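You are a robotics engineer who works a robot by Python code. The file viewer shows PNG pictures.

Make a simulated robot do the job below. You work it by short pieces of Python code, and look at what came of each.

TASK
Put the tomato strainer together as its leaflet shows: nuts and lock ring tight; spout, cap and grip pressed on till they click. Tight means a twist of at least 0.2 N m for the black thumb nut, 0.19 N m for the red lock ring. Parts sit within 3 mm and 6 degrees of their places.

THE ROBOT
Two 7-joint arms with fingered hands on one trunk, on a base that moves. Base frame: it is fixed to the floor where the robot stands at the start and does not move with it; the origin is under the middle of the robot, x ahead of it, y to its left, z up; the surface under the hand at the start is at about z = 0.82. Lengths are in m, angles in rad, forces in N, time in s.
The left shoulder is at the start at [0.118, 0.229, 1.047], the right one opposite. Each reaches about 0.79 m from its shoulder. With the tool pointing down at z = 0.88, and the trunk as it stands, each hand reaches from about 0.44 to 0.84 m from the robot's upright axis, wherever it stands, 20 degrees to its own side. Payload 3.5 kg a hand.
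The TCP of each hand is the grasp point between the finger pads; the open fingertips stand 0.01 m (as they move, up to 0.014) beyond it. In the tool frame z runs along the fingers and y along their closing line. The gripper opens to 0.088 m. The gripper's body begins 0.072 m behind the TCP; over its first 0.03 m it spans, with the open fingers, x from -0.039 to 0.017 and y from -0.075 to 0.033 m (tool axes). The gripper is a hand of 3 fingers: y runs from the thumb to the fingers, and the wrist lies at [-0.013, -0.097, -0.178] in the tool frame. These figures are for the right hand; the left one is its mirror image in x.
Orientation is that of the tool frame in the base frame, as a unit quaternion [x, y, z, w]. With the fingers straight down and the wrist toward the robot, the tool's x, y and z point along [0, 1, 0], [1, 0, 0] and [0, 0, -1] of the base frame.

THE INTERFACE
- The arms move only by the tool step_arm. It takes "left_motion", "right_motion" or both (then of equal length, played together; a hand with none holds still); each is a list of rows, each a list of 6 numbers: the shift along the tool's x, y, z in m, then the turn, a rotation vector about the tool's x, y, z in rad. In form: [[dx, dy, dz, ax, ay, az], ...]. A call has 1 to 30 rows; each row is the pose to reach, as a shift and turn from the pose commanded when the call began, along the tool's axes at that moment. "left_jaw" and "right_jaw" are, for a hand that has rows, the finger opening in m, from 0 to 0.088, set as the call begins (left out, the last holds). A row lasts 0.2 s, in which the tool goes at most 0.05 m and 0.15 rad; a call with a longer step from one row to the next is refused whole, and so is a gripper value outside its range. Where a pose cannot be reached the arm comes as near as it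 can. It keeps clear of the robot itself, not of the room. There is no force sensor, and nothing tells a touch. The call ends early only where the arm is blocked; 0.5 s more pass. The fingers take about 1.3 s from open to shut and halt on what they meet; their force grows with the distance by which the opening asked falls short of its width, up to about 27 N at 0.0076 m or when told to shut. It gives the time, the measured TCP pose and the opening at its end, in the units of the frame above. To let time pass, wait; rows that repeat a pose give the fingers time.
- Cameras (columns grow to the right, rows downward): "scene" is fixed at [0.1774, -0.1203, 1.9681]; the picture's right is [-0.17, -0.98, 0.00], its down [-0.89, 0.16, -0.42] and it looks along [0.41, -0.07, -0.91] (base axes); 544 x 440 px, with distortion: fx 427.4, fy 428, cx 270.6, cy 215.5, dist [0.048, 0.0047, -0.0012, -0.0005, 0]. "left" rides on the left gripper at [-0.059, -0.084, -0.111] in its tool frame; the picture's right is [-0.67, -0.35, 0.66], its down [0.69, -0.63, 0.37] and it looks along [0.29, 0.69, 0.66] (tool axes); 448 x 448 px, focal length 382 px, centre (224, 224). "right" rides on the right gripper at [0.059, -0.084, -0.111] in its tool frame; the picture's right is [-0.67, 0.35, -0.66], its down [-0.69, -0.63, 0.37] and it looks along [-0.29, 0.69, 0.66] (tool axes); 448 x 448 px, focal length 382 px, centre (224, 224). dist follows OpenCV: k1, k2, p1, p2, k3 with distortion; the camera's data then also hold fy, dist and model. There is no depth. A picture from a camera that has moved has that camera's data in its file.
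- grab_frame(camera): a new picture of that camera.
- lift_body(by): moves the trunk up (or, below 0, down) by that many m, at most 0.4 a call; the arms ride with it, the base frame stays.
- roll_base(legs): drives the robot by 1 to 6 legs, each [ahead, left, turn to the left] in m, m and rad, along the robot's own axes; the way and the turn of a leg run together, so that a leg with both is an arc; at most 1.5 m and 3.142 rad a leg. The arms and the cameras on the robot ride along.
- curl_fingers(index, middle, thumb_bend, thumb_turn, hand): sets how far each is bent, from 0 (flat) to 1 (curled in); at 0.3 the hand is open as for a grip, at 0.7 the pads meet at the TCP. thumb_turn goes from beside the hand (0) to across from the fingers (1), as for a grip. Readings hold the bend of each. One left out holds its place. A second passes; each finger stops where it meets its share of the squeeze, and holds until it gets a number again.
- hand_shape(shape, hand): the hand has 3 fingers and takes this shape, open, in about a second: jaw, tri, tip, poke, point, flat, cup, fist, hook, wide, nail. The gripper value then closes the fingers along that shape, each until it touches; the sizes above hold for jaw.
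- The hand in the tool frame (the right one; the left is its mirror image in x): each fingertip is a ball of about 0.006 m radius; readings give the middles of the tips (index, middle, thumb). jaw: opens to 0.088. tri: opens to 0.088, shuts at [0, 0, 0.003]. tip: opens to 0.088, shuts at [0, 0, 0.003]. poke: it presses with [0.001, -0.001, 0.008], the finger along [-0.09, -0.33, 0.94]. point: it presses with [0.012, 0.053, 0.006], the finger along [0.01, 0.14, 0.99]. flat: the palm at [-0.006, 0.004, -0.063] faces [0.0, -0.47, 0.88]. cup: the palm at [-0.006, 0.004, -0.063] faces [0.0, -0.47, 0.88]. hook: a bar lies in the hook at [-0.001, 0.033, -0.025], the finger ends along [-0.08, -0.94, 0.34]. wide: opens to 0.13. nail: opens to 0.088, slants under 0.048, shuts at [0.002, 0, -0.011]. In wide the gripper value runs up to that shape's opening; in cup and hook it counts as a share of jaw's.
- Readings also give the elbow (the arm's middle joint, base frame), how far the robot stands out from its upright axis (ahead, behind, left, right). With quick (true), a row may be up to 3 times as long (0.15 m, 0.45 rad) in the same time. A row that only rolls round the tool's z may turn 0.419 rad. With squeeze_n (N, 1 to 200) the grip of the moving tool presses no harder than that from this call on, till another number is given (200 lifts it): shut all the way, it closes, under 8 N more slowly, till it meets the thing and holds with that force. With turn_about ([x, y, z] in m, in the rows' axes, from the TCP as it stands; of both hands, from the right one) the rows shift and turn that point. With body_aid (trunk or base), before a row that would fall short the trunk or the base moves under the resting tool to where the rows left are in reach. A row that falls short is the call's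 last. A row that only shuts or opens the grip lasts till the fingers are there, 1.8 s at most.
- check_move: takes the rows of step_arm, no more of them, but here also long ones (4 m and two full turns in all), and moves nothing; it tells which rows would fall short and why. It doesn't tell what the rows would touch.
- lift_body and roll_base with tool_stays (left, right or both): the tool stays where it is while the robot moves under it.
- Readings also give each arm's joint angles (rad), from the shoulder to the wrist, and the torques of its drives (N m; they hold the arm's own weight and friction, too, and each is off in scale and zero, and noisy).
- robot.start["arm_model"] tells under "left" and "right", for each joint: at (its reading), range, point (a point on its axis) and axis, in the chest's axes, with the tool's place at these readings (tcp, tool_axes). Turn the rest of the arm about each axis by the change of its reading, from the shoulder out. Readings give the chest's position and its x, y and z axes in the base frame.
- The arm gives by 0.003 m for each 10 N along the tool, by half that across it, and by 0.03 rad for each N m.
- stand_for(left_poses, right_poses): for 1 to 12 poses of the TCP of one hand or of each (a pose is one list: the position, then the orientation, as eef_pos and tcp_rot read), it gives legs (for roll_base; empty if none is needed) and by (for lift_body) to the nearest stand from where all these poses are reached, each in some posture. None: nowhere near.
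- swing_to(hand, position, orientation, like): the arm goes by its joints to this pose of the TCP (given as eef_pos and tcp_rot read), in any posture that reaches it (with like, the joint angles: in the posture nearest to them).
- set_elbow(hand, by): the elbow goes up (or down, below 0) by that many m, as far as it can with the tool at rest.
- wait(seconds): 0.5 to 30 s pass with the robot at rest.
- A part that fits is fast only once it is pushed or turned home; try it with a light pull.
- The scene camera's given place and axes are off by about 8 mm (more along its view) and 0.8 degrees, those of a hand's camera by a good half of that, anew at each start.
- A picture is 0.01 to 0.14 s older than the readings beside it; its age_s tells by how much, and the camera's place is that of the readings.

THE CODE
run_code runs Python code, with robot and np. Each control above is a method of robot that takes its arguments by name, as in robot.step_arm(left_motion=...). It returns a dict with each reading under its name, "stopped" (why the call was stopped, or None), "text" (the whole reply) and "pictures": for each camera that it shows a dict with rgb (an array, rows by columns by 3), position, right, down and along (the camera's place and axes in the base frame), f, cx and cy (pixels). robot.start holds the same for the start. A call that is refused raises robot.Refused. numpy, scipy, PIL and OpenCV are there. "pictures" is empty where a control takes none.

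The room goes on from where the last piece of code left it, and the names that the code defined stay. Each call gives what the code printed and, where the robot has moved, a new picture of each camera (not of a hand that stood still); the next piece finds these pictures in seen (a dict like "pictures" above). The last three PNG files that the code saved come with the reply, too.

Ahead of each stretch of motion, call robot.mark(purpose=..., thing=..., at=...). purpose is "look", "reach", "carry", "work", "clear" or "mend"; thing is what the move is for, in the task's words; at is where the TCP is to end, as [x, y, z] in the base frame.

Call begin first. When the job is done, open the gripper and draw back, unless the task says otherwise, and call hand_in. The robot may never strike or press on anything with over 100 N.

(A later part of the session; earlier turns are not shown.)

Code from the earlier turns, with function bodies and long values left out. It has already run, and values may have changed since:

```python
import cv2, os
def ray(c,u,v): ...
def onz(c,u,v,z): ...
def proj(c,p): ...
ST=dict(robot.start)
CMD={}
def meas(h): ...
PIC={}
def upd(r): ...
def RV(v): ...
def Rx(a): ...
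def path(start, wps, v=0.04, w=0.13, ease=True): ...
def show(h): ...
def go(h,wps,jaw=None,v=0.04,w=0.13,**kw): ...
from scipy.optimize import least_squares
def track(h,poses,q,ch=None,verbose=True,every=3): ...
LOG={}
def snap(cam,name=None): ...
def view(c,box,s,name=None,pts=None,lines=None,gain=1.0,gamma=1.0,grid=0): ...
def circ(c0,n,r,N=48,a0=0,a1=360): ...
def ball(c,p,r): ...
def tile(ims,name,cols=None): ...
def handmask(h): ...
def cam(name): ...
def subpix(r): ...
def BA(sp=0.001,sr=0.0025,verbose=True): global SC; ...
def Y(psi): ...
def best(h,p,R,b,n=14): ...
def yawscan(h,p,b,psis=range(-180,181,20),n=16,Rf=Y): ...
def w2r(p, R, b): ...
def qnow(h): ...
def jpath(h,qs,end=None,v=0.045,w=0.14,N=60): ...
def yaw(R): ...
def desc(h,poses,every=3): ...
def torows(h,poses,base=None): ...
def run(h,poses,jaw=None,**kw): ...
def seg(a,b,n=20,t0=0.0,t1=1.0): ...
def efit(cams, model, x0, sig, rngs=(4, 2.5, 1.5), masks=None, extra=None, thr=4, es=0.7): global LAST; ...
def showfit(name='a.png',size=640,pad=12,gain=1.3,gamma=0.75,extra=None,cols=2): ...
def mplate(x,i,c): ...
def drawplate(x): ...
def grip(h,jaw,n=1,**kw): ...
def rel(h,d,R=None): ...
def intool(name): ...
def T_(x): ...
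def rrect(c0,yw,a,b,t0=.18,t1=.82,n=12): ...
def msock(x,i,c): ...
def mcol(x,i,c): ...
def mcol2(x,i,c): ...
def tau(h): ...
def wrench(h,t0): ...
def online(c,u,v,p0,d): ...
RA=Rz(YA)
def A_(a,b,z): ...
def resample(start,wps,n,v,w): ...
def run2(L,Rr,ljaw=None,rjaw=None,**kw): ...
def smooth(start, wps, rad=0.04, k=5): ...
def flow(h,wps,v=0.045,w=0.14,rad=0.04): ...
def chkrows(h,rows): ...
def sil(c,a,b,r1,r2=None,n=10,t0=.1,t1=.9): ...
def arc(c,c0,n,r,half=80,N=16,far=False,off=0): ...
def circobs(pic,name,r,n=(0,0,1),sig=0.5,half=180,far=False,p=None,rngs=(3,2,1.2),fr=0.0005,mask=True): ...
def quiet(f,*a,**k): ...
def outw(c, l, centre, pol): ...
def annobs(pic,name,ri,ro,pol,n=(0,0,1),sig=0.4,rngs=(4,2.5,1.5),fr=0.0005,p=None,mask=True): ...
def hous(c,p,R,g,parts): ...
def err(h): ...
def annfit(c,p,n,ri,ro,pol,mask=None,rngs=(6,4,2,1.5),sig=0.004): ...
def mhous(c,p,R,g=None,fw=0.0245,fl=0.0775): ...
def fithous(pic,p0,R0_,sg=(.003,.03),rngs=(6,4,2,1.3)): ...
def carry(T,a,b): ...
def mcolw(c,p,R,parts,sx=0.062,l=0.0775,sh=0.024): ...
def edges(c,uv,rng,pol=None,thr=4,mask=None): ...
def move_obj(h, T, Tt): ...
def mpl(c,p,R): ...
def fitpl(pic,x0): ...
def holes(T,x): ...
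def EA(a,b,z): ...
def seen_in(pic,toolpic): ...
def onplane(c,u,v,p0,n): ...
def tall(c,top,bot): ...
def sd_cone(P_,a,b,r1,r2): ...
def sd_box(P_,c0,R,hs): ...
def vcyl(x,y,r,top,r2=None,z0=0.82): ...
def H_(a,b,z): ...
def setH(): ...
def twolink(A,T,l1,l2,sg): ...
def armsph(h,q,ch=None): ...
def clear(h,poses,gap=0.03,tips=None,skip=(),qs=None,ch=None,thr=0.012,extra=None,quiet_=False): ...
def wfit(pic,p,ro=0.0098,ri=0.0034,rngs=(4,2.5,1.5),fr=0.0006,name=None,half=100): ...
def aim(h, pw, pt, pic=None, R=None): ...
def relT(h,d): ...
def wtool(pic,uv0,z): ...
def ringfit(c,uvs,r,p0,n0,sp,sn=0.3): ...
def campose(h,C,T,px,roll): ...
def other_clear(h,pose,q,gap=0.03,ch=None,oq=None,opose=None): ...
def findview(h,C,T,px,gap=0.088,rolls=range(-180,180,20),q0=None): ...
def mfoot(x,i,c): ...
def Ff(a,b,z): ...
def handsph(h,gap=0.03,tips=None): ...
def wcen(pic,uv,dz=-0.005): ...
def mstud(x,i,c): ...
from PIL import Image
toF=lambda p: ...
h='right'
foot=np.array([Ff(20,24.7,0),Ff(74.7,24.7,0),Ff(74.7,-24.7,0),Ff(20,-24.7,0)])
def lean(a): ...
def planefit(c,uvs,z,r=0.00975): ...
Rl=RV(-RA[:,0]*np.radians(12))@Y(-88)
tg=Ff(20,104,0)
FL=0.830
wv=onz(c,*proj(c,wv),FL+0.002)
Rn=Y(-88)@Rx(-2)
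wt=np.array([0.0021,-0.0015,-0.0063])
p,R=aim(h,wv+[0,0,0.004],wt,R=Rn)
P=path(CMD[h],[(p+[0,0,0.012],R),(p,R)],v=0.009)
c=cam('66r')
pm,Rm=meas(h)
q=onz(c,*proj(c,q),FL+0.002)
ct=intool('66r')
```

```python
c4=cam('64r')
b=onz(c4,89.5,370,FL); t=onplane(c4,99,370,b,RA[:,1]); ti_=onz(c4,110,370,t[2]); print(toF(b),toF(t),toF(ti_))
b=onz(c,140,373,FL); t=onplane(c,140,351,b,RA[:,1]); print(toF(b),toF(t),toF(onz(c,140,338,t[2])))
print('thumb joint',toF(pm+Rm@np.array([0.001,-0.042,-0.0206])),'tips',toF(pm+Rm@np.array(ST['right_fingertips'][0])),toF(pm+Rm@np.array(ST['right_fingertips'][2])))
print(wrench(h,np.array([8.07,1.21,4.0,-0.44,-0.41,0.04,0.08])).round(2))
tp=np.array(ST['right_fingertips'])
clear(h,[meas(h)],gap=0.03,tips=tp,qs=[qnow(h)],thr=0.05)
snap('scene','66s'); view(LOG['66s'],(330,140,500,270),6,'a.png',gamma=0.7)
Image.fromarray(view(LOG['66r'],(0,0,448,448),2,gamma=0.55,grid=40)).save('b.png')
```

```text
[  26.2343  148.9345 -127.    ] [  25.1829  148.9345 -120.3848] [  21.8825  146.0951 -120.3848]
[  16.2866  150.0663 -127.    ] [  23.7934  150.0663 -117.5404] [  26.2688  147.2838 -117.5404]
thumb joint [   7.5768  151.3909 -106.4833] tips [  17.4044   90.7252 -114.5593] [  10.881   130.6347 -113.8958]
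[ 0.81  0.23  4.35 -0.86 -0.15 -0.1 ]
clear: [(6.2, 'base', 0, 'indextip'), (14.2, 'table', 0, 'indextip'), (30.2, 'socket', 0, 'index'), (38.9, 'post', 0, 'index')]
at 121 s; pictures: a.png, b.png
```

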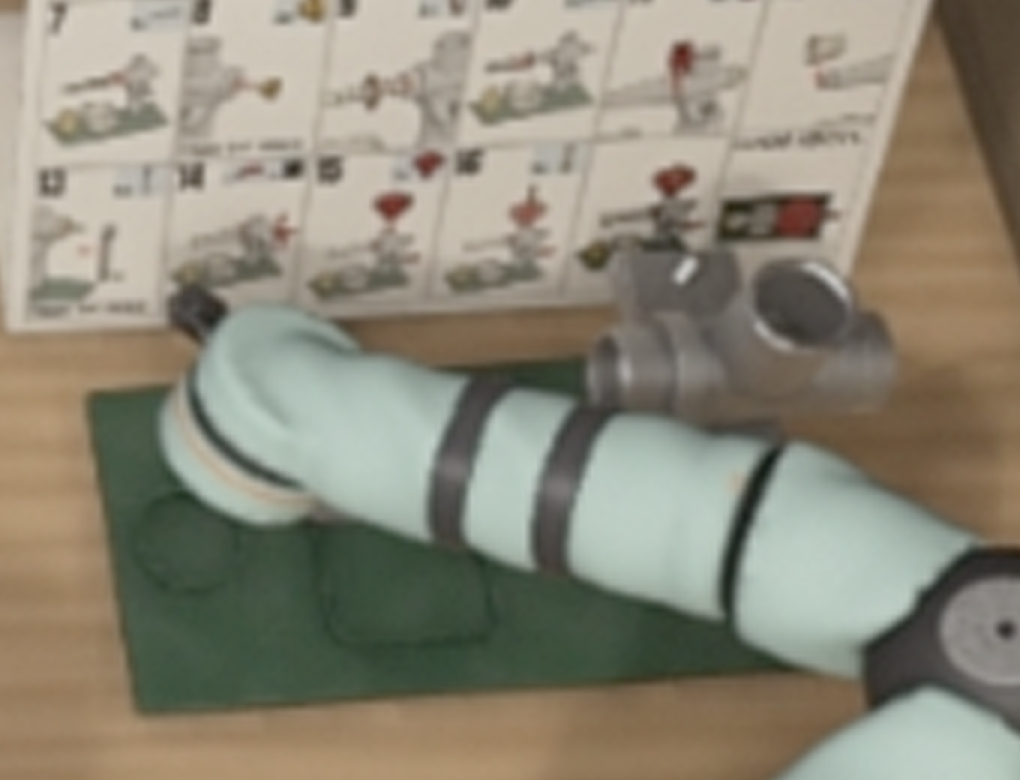

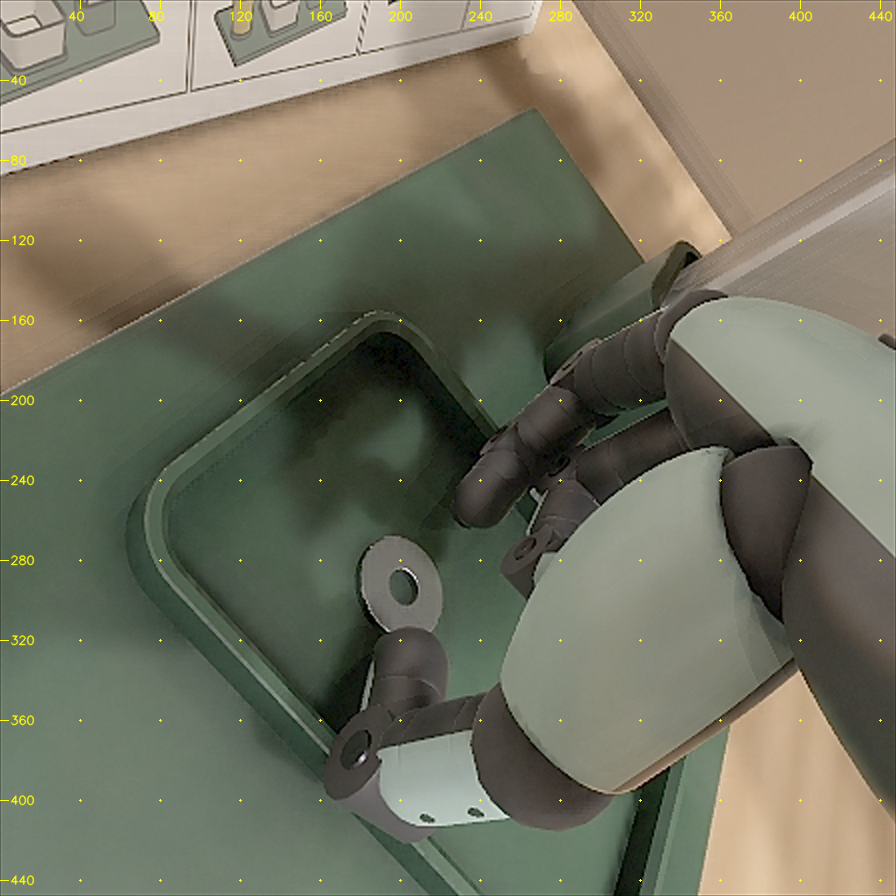

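```python
wv=q.copy()
Rn=Y(-31)@Rx(-2)
p0=wv+[0,0,0.005]-Rn@wt+np.array([0.0006,0.0006,-0.0012])
P=path(CMD[h],[(CMD[h][0]+[0,0,0.007],Y(-80)@Rx(-2)),(p0+[0,0,0.006],Y(-45)@Rx(-2)),(p0,Rn)],v=0.01,w=0.14); print(len(P)); chkrows(h,P)
clear(h,P,gap=0.03,tips=tp,qs=track(h,P,qnow(h),verbose=False),thr=0.04)
robot.mark(purpose='reach',thing='washer',at=p0.tolist())
run(h,P); show(h); print(ST['right_fingertips'])
snap('right','67r'); c=cam('67r'); pm,Rm=meas(h)
q=quiet(wfit,'67r',wv); print('by size',toF(q)); q=onz(c,*proj(c,q),FL+0.002); print(toF(q),'tool',Rm.T@(q-pm)*1e3)
view(c,(160,230,280,350),7,'a.png',gamma=0.6,grid=10,lines=[proj(c,circ(q,[0,0,1],0.00975))]);
```

```text
9
right 9 rows: every row is in reach
Traceback (most recent call last):
  File "code122", line 5, in <module>
    clear(h,P,gap=0.03,tips=tp,qs=track(h,P,qnow(h),verbose=False),thr=0.04)
    ~~~~~^^^^^^^^^^^^^^^^^^^^^^^^^^^^^^^^^^^^^^^^^^^^^^^^^^^^^^^^^^^^^^^^^^^
  File "code55", line 51, in clear
    if qs is not None: n2,p2,r2=armsph(h,qs[i],ch); W.append(p2); RR.append(r2); NN+=[(i,n) for n in n2]
                                ~~~~~~^^^^^^^^^^^^
  File "code55", line 44, in armsph
    pts=fk(h,q,ch,True)[2]; P_=np.vstack([seg(pts[1],pts[3],6),seg(pts[3],pts[5],7)]); return ['upper']*6+['fore']*7,P_,np.r_[[0.055]*6,np.linspace(0.055,0.048,7)]
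        ~~^^^^^^^^^^^^^
  File "code4", line 14, in fk
    a=q[i]-m['at'][i]; Ri=np.eye(3)+np.sin(a)*m['K'][i]+(1-np.cos(a))*m['K2'][i]
                                    ~~~~~~~~~^~~~~~~~~~
ValueError: operands could not be broadcast together with shapes (7,) (3,3)
at 121 s; pictures: scene
```

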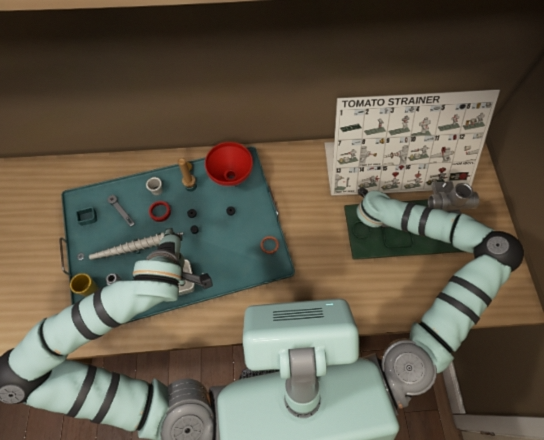

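```python
def qpath(h,P): return track(h,P,qnow(h),verbose=False)[0]
o=clear(h,P,gap=0.03,tips=tp,qs=qpath(h,P),thr=0.04)
robot.mark(purpose='reach',thing='washer',at=p0.tolist())
run(h,P); show(h); print(ST['right_fingertips'])
snap('right','67r'); c=cam('67r'); pm,Rm=meas(h)
q=quiet(wfit,'67r',wv); print('by size',toF(q)); q=onz(c,*proj(c,q),FL+0.002); print(toF(q),'tool',Rm.T@(q-pm)*1e3)
view(c,(160,230,280,350),7,'a.png',gamma=0.6,grid=10,lines=[proj(c,circ(q,[0,0,1],0.00975))]);
```

```text
clear: [(4.8, 'base', 8, 'indextip'), (12.8, 'table', 8, 'indextip'), (31.2, 'socket', 0, 'index'), (33.7, 'barrel', 8, 'flange')]
right t 123.7 pos [ 0.601  -0.5615  0.832 ] err [-0.2803  0.0245  2.4438] rot err [-0.0129  0.0701 -0.0794] gap 0.0274 
   q [1.934, 1.751, -1.854, 2.22, -2.618, 1.346, -1.855] tau [6.23, 1.45, 4.63, -0.38, -0.39, -0.05, 0.04]
[[0.0008, 0.0204, -0.0104], [-0.0075, -0.0028, -0.0389], [0.0013, -0.0211, -0.0111]]
by size [  18.4302  111.1259 -123.4352]
[  19.2482  109.8558 -125.    ] tool [1.4308 2.1646 0.0724]
at 124 s; pictures: scene, right, a.png
```

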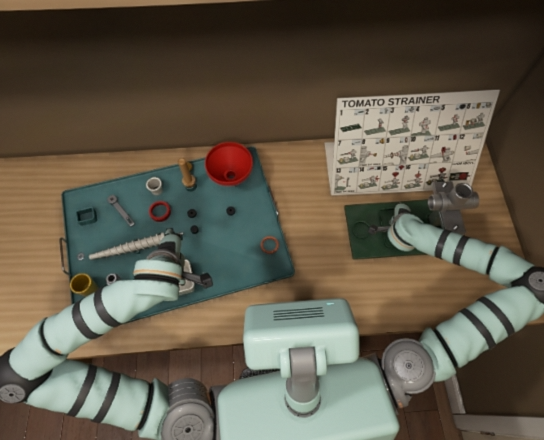

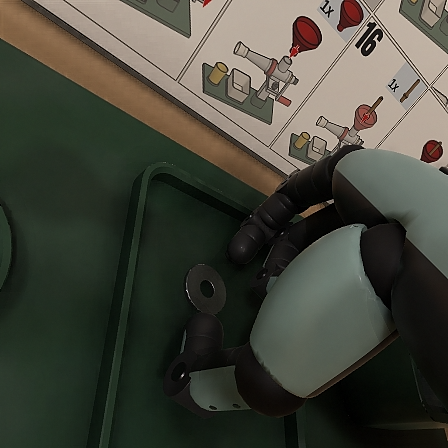

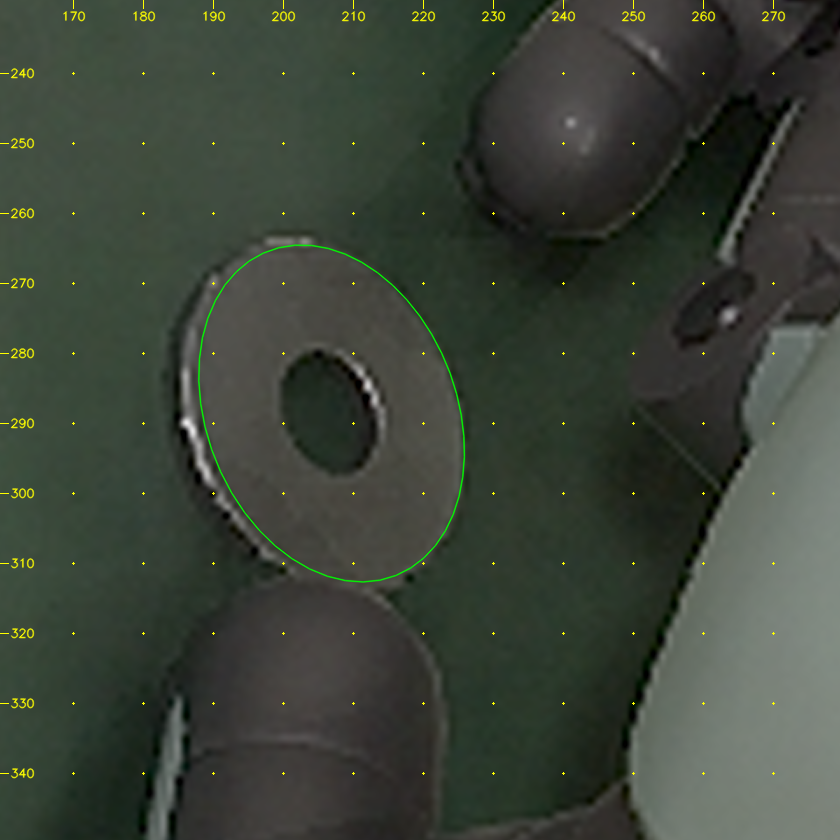

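```python
t0=tau(h).copy()
d=CMD[h][1]@np.array([-0.0001,0.0029,0]); d[2]=0
P=[rel(h,d+[0,0,-0.002]),rel(h,d+[0,0,-0.0055]),rel(h,d+[0,0,-0.008]),rel(h,d+[0,0,-0.0095])]
run(h,P); show(h); print(ST['right_fingertips'],wrench(h,t0).round(2))
snap('right','68r'); c=cam('68r'); pm,Rm=meas(h)
q=quiet(wfit,'68r',onz(c,215,289,FL+0.002)); print('by size',toF(q),Rm.T@(q-pm)*1e3,proj(c,q)); q=onz(c,*proj(c,q),FL+0.002); print(toF(q),'tool',Rm.T@(q-pm)*1e3)
tile([view(LOG[k],(175,230,265,330),6,gamma=0.6,grid=10) for k in ('34r','68r')],'a.png')
```

```text
right t 124.9 pos [ 0.6018 -0.5629  0.8256] err [-1.913   0.2029  5.5438] rot err [ 0.0435 -0.0296 -0.0777] gap 0.0284 
   q [1.916, 1.738, -1.854, 2.203, -2.621, 1.323, -1.841] tau [2.77, 0.34, 1.39, -0.25, 0.43, 0.04, -0.11]
[[0.0008, 0.0204, -0.0104], [-0.0075, -0.0028, -0.0389], [0.0008, -0.0201, -0.0126]] [-2.38  0.86 10.22 -0.17 -0.26 -0.14]
by size [  18.0106  110.6733 -125.1867] [ 2.4448 -0.491  -6.232 ] [213.5807 287.3834]
[  17.9108  110.8298 -125.    ] tool [ 2.5451 -0.6407 -6.424 ]
at 125 s; pictures: scene, right, a.png
```

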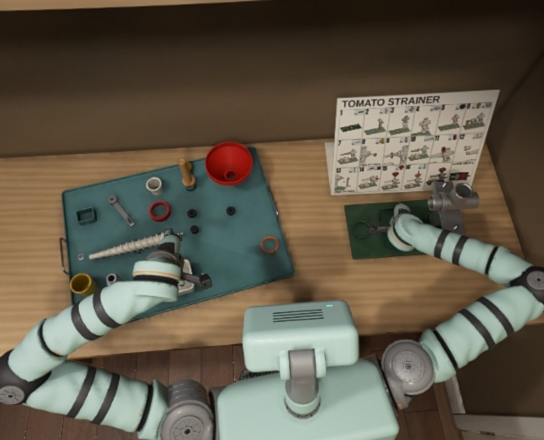

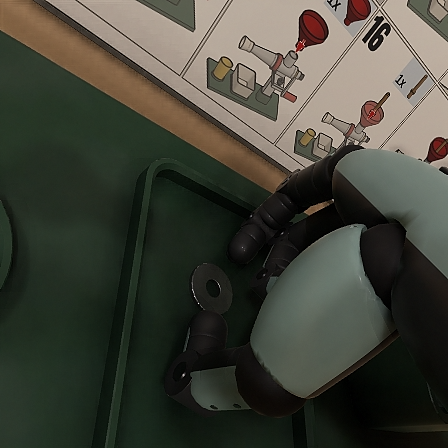

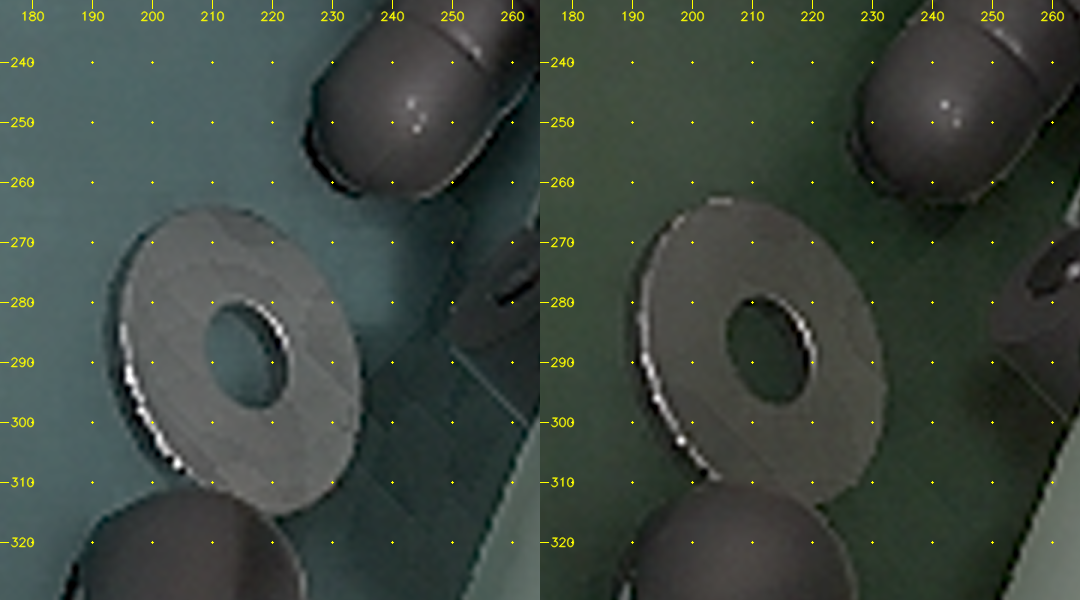

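```python
d=CMD[h][1]@np.array([0.0004,0,0]); d[2]=0.0008
CMDp=rel(h,d)
run(h,[CMDp]*4,0.0,squeeze_n=5); show(h); print(ST['right_fingertips'],wrench(h,t0).round(2))
snap('right','69r'); c=cam('69r'); pm,Rm=meas(h)
tile([view(LOG[k],(175,240,255,330),7,gamma=0.55,grid=10) for k in ('35r','69r')],'a.png')
```

```text
right t 126.2 pos [ 0.6022 -0.5614  0.8261] err [-1.719   1.36    5.2438] rot err [ 0.1547 -0.2301 -0.0178] gap 0.0161 
   q [1.916, 1.74, -1.854, 2.204, -2.625, 1.325, -1.838] tau [2.64, 0.7, 1.31, -0.09, 0.37, -0.05, -0.03]
[[0.0034, 0.0124, -0.0111], [-0.0067, -0.0027, -0.0412], [0.0029, -0.015, -0.0124]] [-1.55  1.18 10.72 -0.28  0.08 -0.22]
at 126 s; pictures: scene, right, a.png
```

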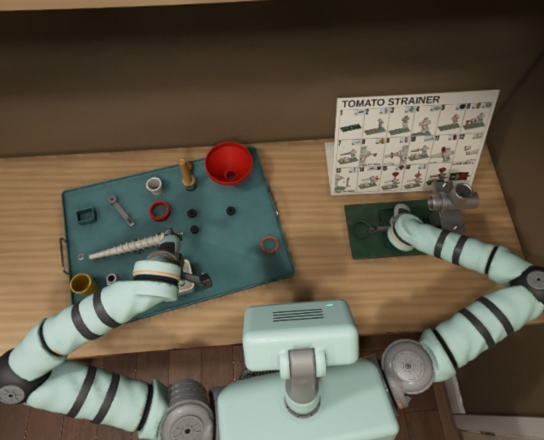

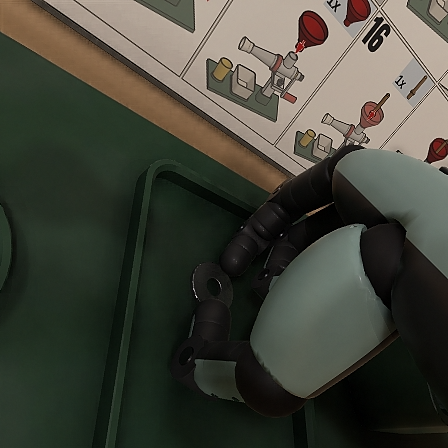

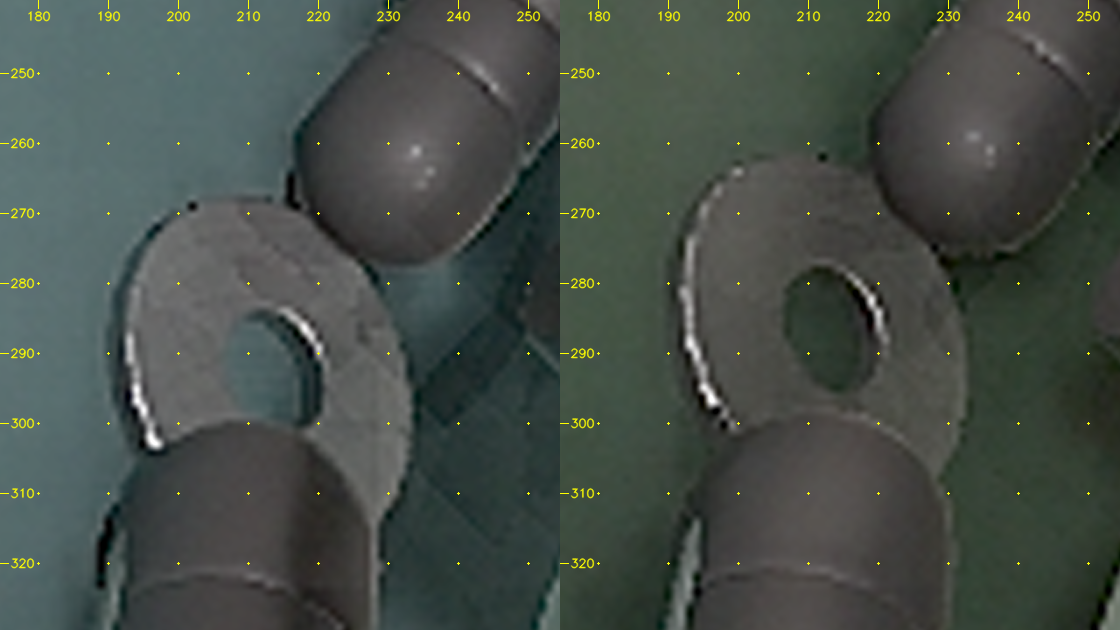

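```python
run(h,[rel(h,[0,0,0.0016])]*3); show(h); print(ST['right_fingertips'],wrench(h,t0).round(2))
snap('right','70r'); c=cam('70r'); pm,Rm=meas(h)
tile([view(LOG[k],(175,240,255,330),7,gamma=0.55,grid=10) for k in ('35r','70r')],'a.png')
```

```text
right t 126.9 pos [ 0.6024 -0.561   0.8265] err [-1.519   1.76    4.0438] rot err [ 0.1547 -0.2301 -0.0178] gap 0.0153 
   q [1.918, 1.738, -1.852, 2.206, -2.625, 1.328, -1.841] tau [2.97, 2.01, 2.18, -0.43, 0.01, 0.18, -0.11]
[[0.0016, 0.0123, -0.0113], [-0.007, -0.0031, -0.0462], [0.0006, -0.0148, -0.0121]] [ 0.78  2.9   6.76 -0.22  0.25 -0.29]
at 127 s; pictures: scene, a.png
```

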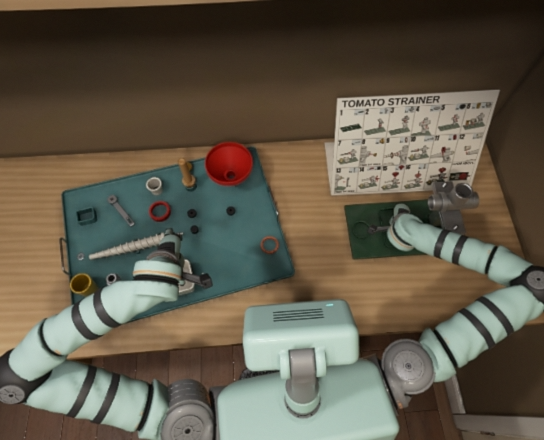

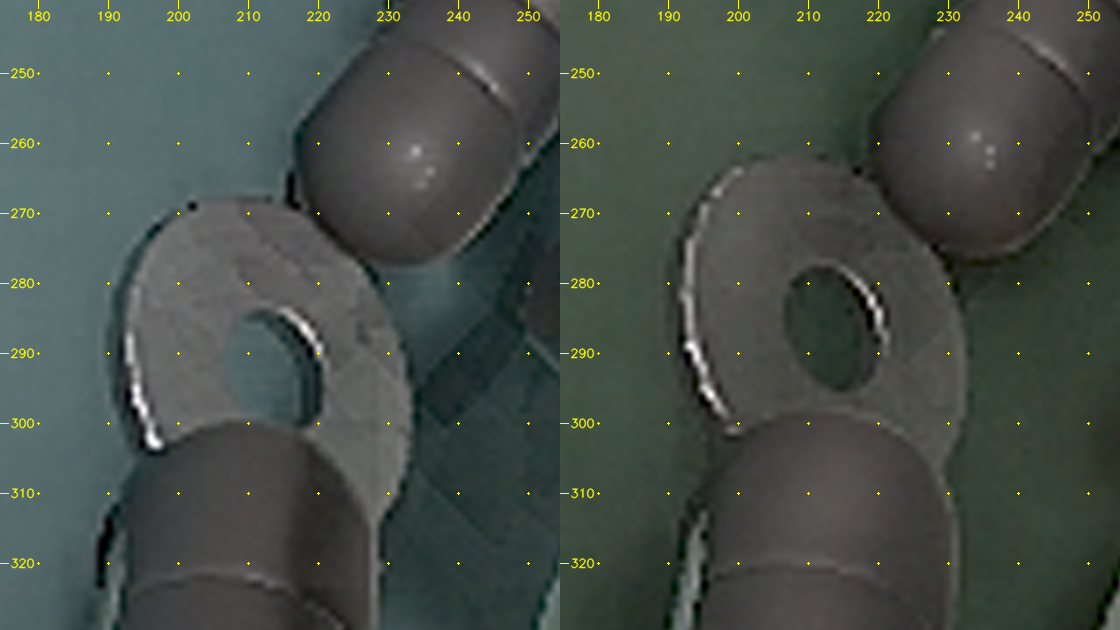

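```python
def ballfit(ct,uvs,r):
    rs=[ray(ct,*uv) for uv in uvs]; d0=np.mean([d for o,d in rs],0); o=rs[0][0]
    s=least_squares(lambda x:[np.linalg.norm(np.cross(x-o,d))*1e3-r*1e3 for o,d in rs],o+d0*0.14); return s.x,proj(ct,s.x),s.fun
def circ2(uvs):
    U=np.array(uvs,float); s=least_squares(lambda x:np.linalg.norm(U-x[:2],axis=1)-x[2],np.r_[U.mean(0),15]); return s.x
def edgecirc(c,cx,cy,r,a0,a1,rg=3):
    g=cv2.GaussianBlur(c['rgb'].astype(np.float32),(0,0),0.7); out=[]
    for a in np.radians(np.arange(a0,a1,6)):
        t=np.linspace(r-rg,r+rg,31); X=(cx+t*np.cos(a)).astype(np.float32)[None]; Y_=(cy+t*np.sin(a)).astype(np.float32)[None]
        v=cv2.remap(g,X,Y_,cv2.INTER_LINEAR)[0]; gr=np.linalg.norm(np.gradient(v,axis=0),axis=1); j=gr.argmax(); out.append((X[0,j],Y_[0,j]))
    return out
for k,ii,tt,ww in [('35r',(232.3,261.5),(210,318),(213.8,292.3)),('70r',(234.5,260.3),(212.5,316.7),(213.8,286.3)),('36r',(233,260.5),(210,316.5),(213,290)),('37r',(229.5,263),(208,316.5),(209.5,291)),('38r',(231,263.5),(209.5,315),(210.3,291))]:
    ct=intool(k); T=LOG[k]['tips']
    ci=circ2(edgecirc(ct,*ii,15.7,30,210)); cb=circ2(edgecirc(ct,*tt,18.3,200,350))
    pi=onplane(ct,*ci[:2],np.array([0,0,-0.0105]),np.array([0,0,1.])); pt_=onplane(ct,*cb[:2],np.array([0,0,-0.0118]),np.array([0,0,1.])); pw=onplane(ct,*ww,np.array([0,0,-0.0063]),np.array([0,0,1.]))
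    print(k,ci.round(1),cb.round(1),'idx',(pi*1e3).round(1),'th',(pt_*1e3).round(1),'mid',((pi+pt_)*500).round(1),'w',(pw*1e3).round(1))
```

```text
35r [231.3 262.6  15.2] [208.8 319.7  20. ] idx [  2.4  11.1 -10.5] th [  1.6 -16.4 -11.8] mid [  2.   -2.7 -11.2] w [ 1.5 -2.2 -6.3]
70r [233.4 262.   14.6] [212.2 316.8  18.9] idx [  1.7  12.1 -10.5] th [  0.8 -14.6 -11.8] mid [  1.3  -1.2 -11.2] w [ 2.6 -0.1 -6.3]
36r [231.5 261.   15. ] [207.8 317.3  19.2] idx [  2.6  11.8 -10.5] th [  2.3 -15.9 -11.8] mid [  2.5  -2.1 -11.1] w [ 2.2 -1.6 -6.3]
37r [228.7 263.7  14.9] [207.2 317.9  19.7] idx [  3.3   9.7 -10.5] th [  2.4 -16.3 -11.8] mid [  2.8  -3.3 -11.2] w [ 3.4 -3.1 -6.3]
38r [229.6 264.9  14.8] [209.  316.9  20.2] idx [  2.7   9.6 -10.5] th [  2.  -15.5 -11.8] mid [  2.3  -2.9 -11.2] w [ 3.1 -2.8 -6.3]
at 127 s; pictures: none, as the robot has not moved
```

```python
d=CMD[h][1]@np.array([0.0011,0.0005,0]); d[2]=0.0004
pp=rel(h,d)
run(h,[rel(h,d*0.5+[0,0,0.0012]),(pp[0]+[0,0,0.0012],pp[1]),pp],0.023)
run(h,[pp]*4,0.0,squeeze_n=5); show(h); print(ST['right_fingertips'],wrench(h,t0).round(2))
snap('right','71r'); c=cam('71r'); pm,Rm=meas(h)
tile([view(LOG[k],(175,240,255,330),7,gamma=0.55,grid=10) for k in ('35r','71r')],'a.png')
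def pinchfit(k,ii,tt,ww):
    ct=intool(k)
    ci=circ2(edgecirc(ct,*ii,15.3,30,210)); cb=circ2(edgecirc(ct,*tt,19,200,350))
    Z=np.array([0,0,1.]); pi=onplane(ct,*ci[:2],np.array([0,0,-0.0105]),Z); pt_=onplane(ct,*cb[:2],np.array([0,0,-0.0118]),Z); pw=onplane(ct,*ww,np.array([0,0,-0.0063]),Z)
    print(k,ci.round(1),cb.round(1),'idx',(pi*1e3).round(1),'th',(pt_*1e3).round(1),'mid',((pi+pt_)*500).round(1),'w',(pw*1e3).round(1))
```

```text
right t 129.3 pos [ 0.6054 -0.5626  0.8268] err [ 0.4861 -0.5255  3.9438] rot err [ 0.0012 -0.1875 -0.1767] gap 0.0146 
   q [1.916, 1.735, -1.85, 2.199, -2.623, 1.328, -1.841] tau [4.15, 0.92, 2.64, 0.13, 0.14, -0.09, 0.04]
[[0.0028, 0.0111, -0.0112], [-0.0075, -0.003, -0.044], [0.0022, -0.0152, -0.0118]] [-0.24  0.13  6.39 -0.19  0.16 -0.13]
at 129 s; pictures: scene, a.png
```

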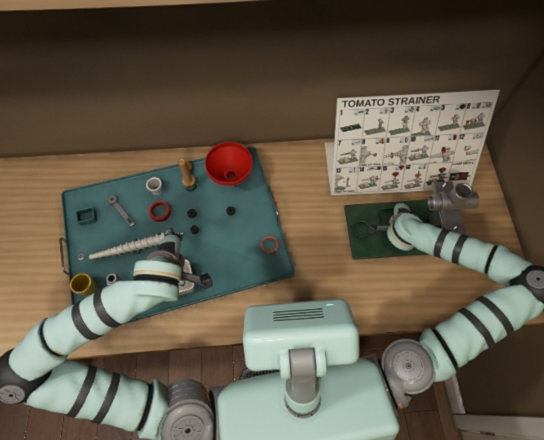

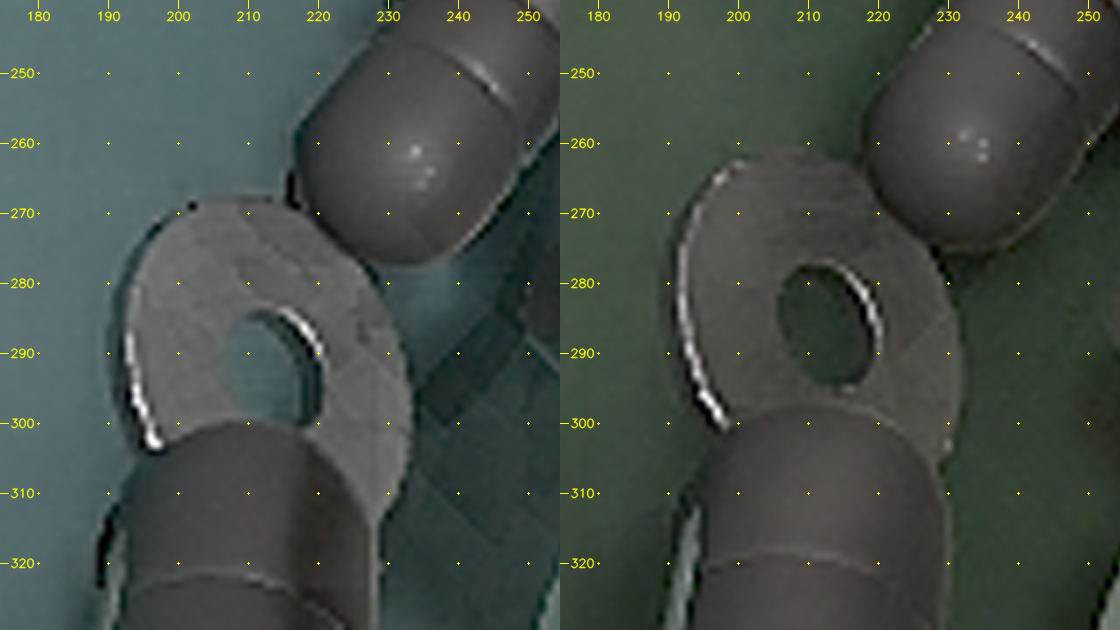

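```python
def shift(a,b,box):
    x0,y0,x1,y1=box; A=cv2.cvtColor(LOG[a]['rgb'],cv2.COLOR_RGB2GRAY).astype(np.float32); B=cv2.cvtColor(LOG[b]['rgb'],cv2.COLOR_RGB2GRAY).astype(np.float32)
    M=np.array([[1,0,x0],[0,1,y0]],np.float32)
    cc,M=cv2.findTransformECC(A[y0:y1,x0:x1].copy(),B,M,cv2.MOTION_TRANSLATION,(3,100,1e-5),None,3); return (M[:,2]-[x0,y0]).round(2),round(cc,3)
for a,b in [('68r','69r'),('69r','70r'),('70r','71r')]:
    print(a,b,'rim',shift(a,b,(125,150,190,215)),'washer',shift(a,b,(188,262,222,296)))
pinchfit('71r',(233,261),(211,315.5),(213,286))
```

```text
68r 69r rim (array([-0.14,  1.2 ]), 0.995) washer (array([ 0.63, -1.5 ]), 0.919)
69r 70r rim (array([0.65, 1.19]), 0.992) washer (array([0.11, 0.13]), 0.976)
70r 71r rim (array([-1.12,  3.43]), 0.99) washer (array([-0.7 , -0.22]), 0.948)
71r [232.  261.9  14.1] [211.  314.1  18.4] idx [  2.2  11.6 -10.5] th [  1.7 -14.1 -11.8] mid [  2.   -1.2 -11.2] w [ 3.  -0.3 -6.3]
at 129 s; pictures: none, as the robot has not moved
```

```python
d=CMD[h][1]@np.array([0.0013,0.0,0]); d[2]=0.0
pp=rel(h,d); up=np.array([0,0,0.0015])
run(h,[rel(h,up),rel(h,up),rel(h,up),(pp[0]+up,pp[1]),pp],0.027); show(h); print(ST['right_fingertips'],wrench(h,t0).round(2))
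snap('right','72r'); c=cam('72r'); pm,Rm=meas(h)
q=quiet(wfit,'72r',onz(c,215,289,FL+0.002)); print(proj(c,q), shift('71r','72r',(125,150,190,215)))
tile([view(LOG[k],(175,230,265,330),6,gamma=0.6,grid=10) for k in ('34r','72r')],'a.png')
```

```text
right t 130.8 pos [ 0.6043 -0.5616  0.8265] err [-1.2834 -0.6398  3.6438] rot err [ 0.0999 -0.1293 -0.0759] gap 0.0299 
   q [1.918, 1.731, -1.848, 2.201, -2.621, 1.333, -1.841] tau [4.76, 1.15, 3.13, -0.7, -0.41, -0.22, 0.12]
[[0.0008, 0.0188, -0.0111], [-0.007, -0.0026, -0.0408], [0.0006, -0.0209, -0.0135]] [-2.37  0.97  6.34 -0.07  0.35 -0.08]
[216.65   287.4133] (array([4.03, 1.72]), 0.991)
at 131 s; pictures: scene, right, a.png
```

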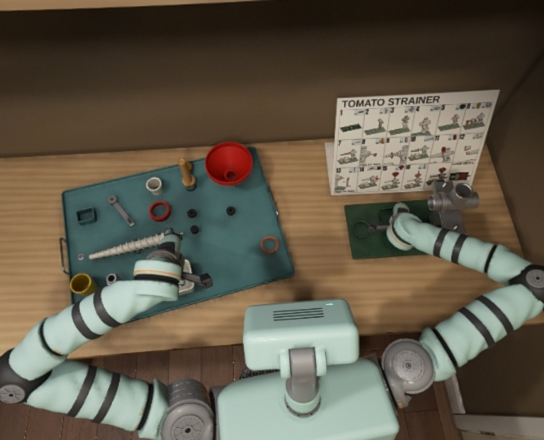

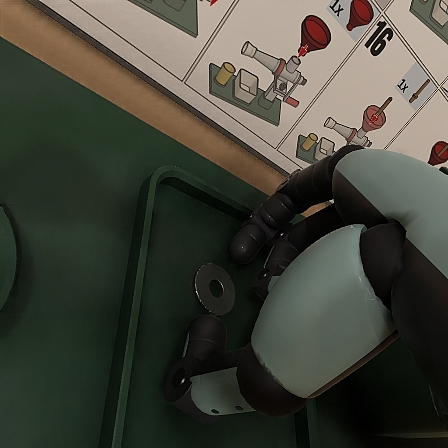

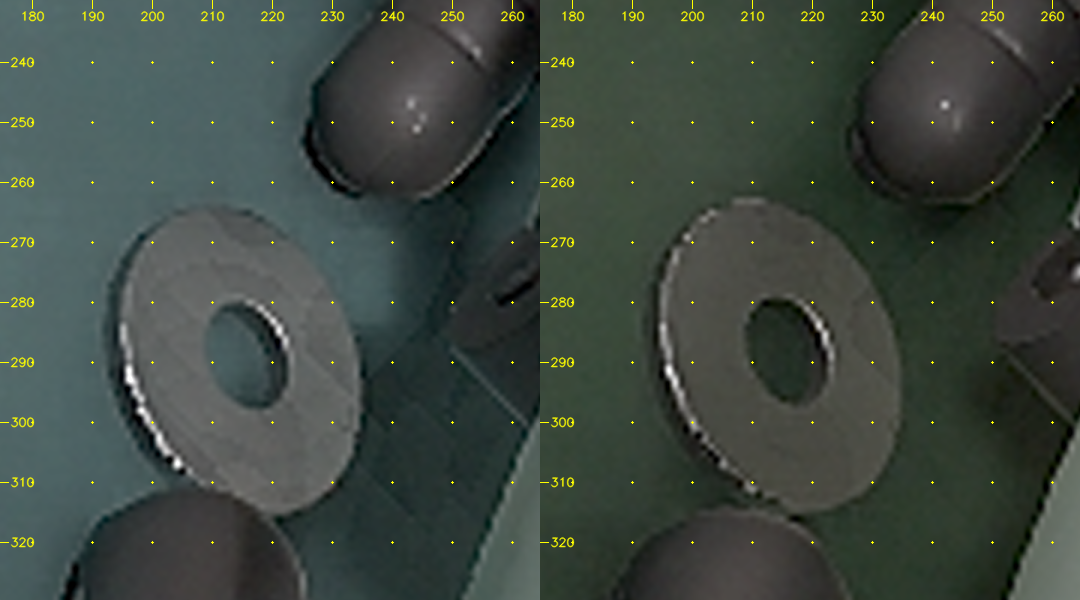

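```python
run(h,[CMD[h]]*3,0.0,squeeze_n=5); show(h); print(ST['right_fingertips'],wrench(h,t0).round(2))
snap('right','73r'); c=cam('73r'); pm,Rm=meas(h)
tile([view(LOG[k],(175,240,255,330),7,gamma=0.55,grid=10) for k in ('35r','73r')],'a.png')
print(shift('72r','73r',(125,150,190,215)),shift('72r','73r',(191,262,222,296)))
```

```text
right t 132.1 pos [ 0.6045 -0.5618  0.8263] err [-1.0834 -0.8398  3.4438] rot err [-0.0552 -0.0878 -0.1784] gap 0.0167 
   q [1.916, 1.731, -1.85, 2.201, -2.623, 1.332, -1.84] tau [5.22, 2.14, 3.27, -0.27, -0.1, -0.11, -0.03]
[[0.002, 0.0125, -0.0111], [-0.0068, -0.0032, -0.0477], [0.001, -0.0144, -0.0123]] [ 1.08  2.13  2.88 -0.46  0.19 -0.38]
(array([ 0.24, -0.49]), 0.995) (array([ 0.66, -1.78]), 0.87)
at 132 s; pictures: scene, right, a.png
```

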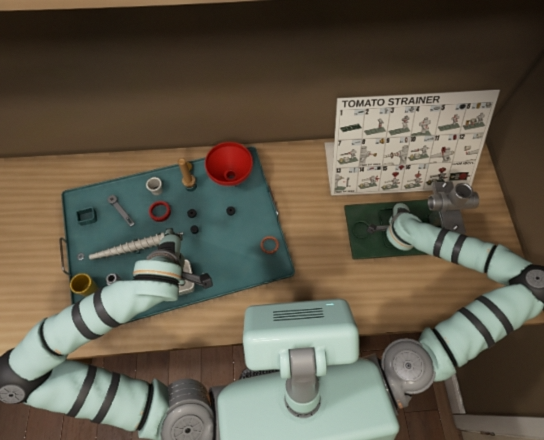

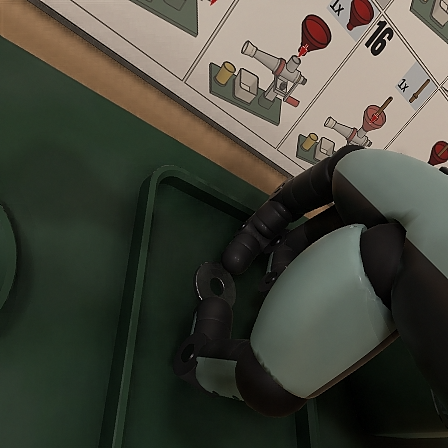

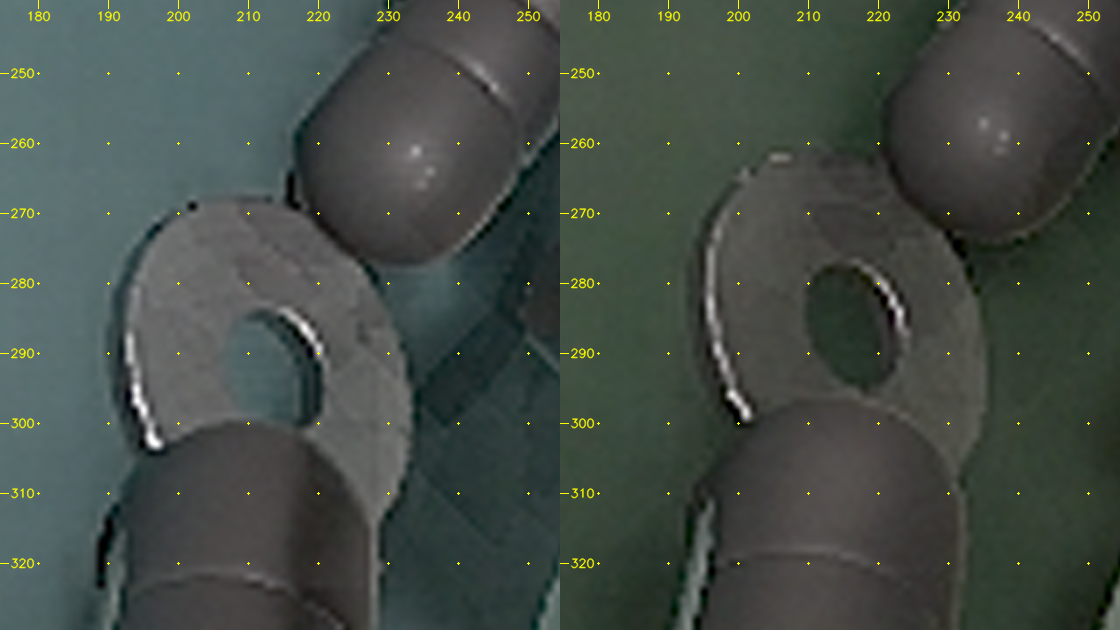

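```python
wt=np.array([0.0026,-0.0015,-0.0058])
Rs=RV(-RA[:,1]*np.radians(3))@Y(-88)@Rx(-2)
off=np.array([0.0005,0.0003,-0.0012])   # command minus reading, typical
ps=Ff(62,0,17.5+5+2)-Rs@wt+off
st=(CMD[h][0]+[0,0,0.020],CMD[h][1])
wps=[(Ff(40,112,-40),Y(-52)@Rx(-2)),(Ff(66,100,36),Y(-74)@Rx(-2)),(ps+EA(0.001,0.012,0.016),Rs),(ps+[0,0,0.008],Rs),(ps,Rs)]
PT_=path(st,smooth(st,wps,0.035),v=0.042,w=0.14); print(len(PT_))
tp=np.array(ST['right_fingertips'])
knuck=(np.array([[0.001,-0.042,-0.0206],[0.001,-0.045,-0.035],[0.001,0.033,-0.024]]),np.array([0.009,0.01,0.008]))
qs=track(h,[CMD[h],st]+PT_,qnow(h),verbose=False)[0][2:]
clear(h,PT_,gap=0.015,tips=tp,qs=qs,thr=0.025,extra=knuck); chkrows(h,[rel(h,[0,0,0.01]),st]+PT_)
for p_,R_ in PT_: print(toF(p_).round(0),round(yaw(R_)))
```

```text
9
clear: [(7.8, 'inlet', 8, 'palm'), (20.0, 'collar', 8, 'held'), (22.7, 'plate', 8, 'thumbtip'), (24.2, 'barrel', 8, 'held')]
right 11 rows: every row is in reach
[ 25. 111. -99.] -35
[ 32. 111. -71.] -43
[ 40. 111. -43.] -51
[ 48. 108. -16.] -59
[ 57. 103.  11.] -67
[64. 87. 30.] -75
[63. 49. 35.] -82
[61.  8. 31.] -88
[60. -2. 17.] -88
at 132 s; pictures: scene
```

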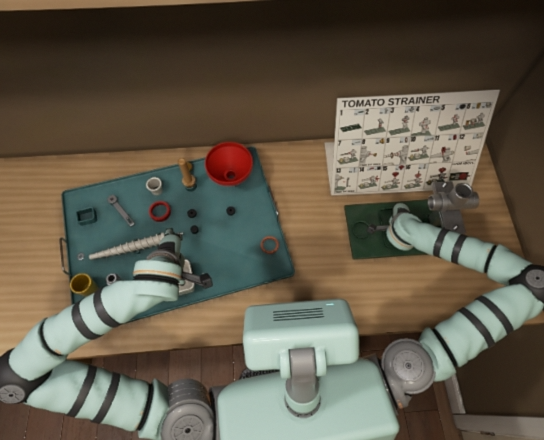

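```python
robot.mark(purpose='carry',thing='washer',at=ps.tolist())
run(h,[rel(h,[0,0,z]) for z in (0.0012,0.0025,0.005,0.012,0.020)]); show(h); print(ST['right_fingertips'])
c=dict(PIC['right']); c['tool']=meas(h); c['hand']='right'; c['tips']=np.array(ST['right_fingertips']); LOG['74r']=c
g=ST['right_gripper'] if 'right_gripper' in ST else None
tp=np.array(ST['right_fingertips']); sep=tp[0,1]-tp[2,1]; print('sep',sep)
if 0.0235<sep<0.029:
    run(h,PT_[:-1]+[(ps+EA(0,0.0005,0.006),Rs),PT_[-1]],squeeze_n=3); show(h); print(ST['right_fingertips'])
    c=dict(PIC['right']); c['tool']=meas(h); c['hand']='right'; c['tips']=np.array(ST['right_fingertips']); LOG['75r']=c
    tile([view(LOG[k],(160,245,250,335),6,gamma=0.55,grid=10) for k in ('74r','75r')],'a.png')
else:
    view(LOG['74r'],(160,245,250,335),6,'a.png',gamma=0.55,grid=10)
```

```text
right t 133.7 pos [ 0.6041 -0.5605  0.8425] err [-1.4834  0.4602 -0.3562] rot err [ 0.0408 -0.0289  0.0784] gap 0.0138 
   q [1.951, 1.756, -1.824, 2.213, -2.585, 1.372, -1.899] tau [6.1, 2.34, 4.48, -0.45, -0.43, -0.15, 0.06]
[[0.0019, 0.0114, -0.0099], [-0.0068, -0.0032, -0.0477], [0.0025, -0.0144, -0.0115]]
sep 0.0258
right t 136.1 pos [ 0.6317 -0.6769  0.9762] err [-0.6945 -0.126   1.7581] rot err [-0.1498  0.1443  0.1094] gap 0.0132 
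   q [2.3, 1.611, -1.909, 1.649, -2.611, 2.166, -1.969] tau [7.56, -1.76, 4.8, -1.44, -0.49, -0.29, 0.14]
[[0.0019, 0.0114, -0.0099], [-0.0072, -0.0026, -0.0453], [0.0025, -0.0144, -0.0115]]
at 136 s; pictures: scene, right, a.png
```

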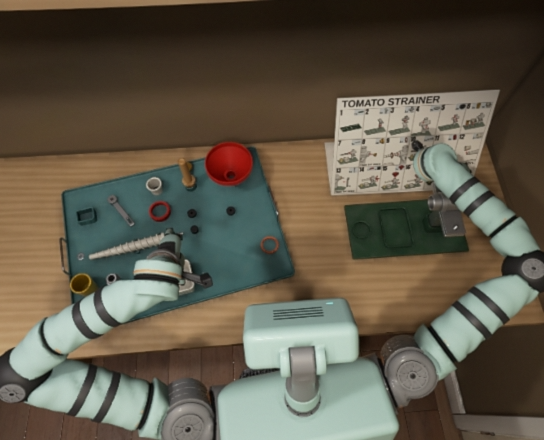

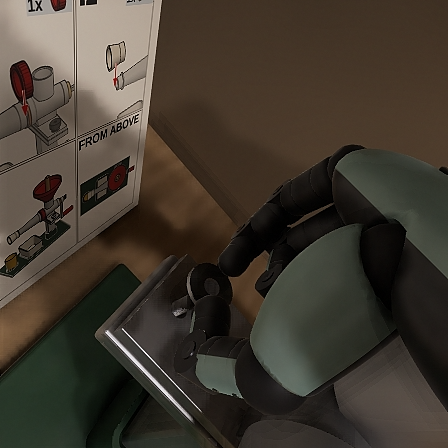

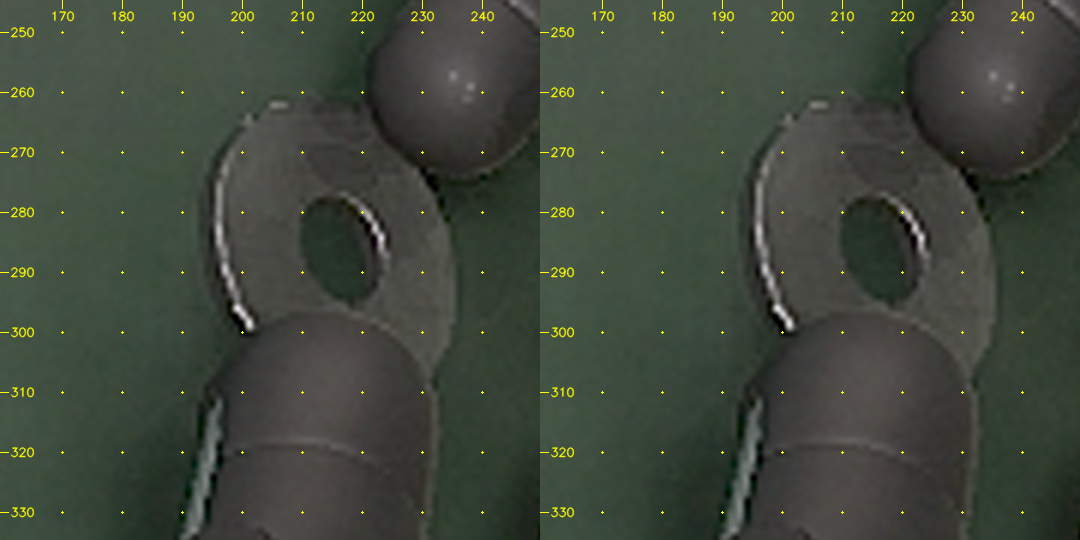

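```python
snap('right','75r'); del LOG['74r']; c=cam('75r'); pm,Rm=meas(h); print(ST['time'] if 'time' in ST else '')
view(c,(165,250,245,330),12,'a.png',gamma=0.5,grid=5)
L=[(proj(c,foot),2),(proj(c,circ(Ff(62,0,0),[0,0,1],0.0036)),2),(proj(c,circ(Ff(62,0,17.5),[0,0,1],0.003)),2)]
view(c,(90,240,270,420),5,'b.png',gamma=0.5,grid=10,lines=L);
```

```text
at 136 s; pictures: a.png, b.png
```

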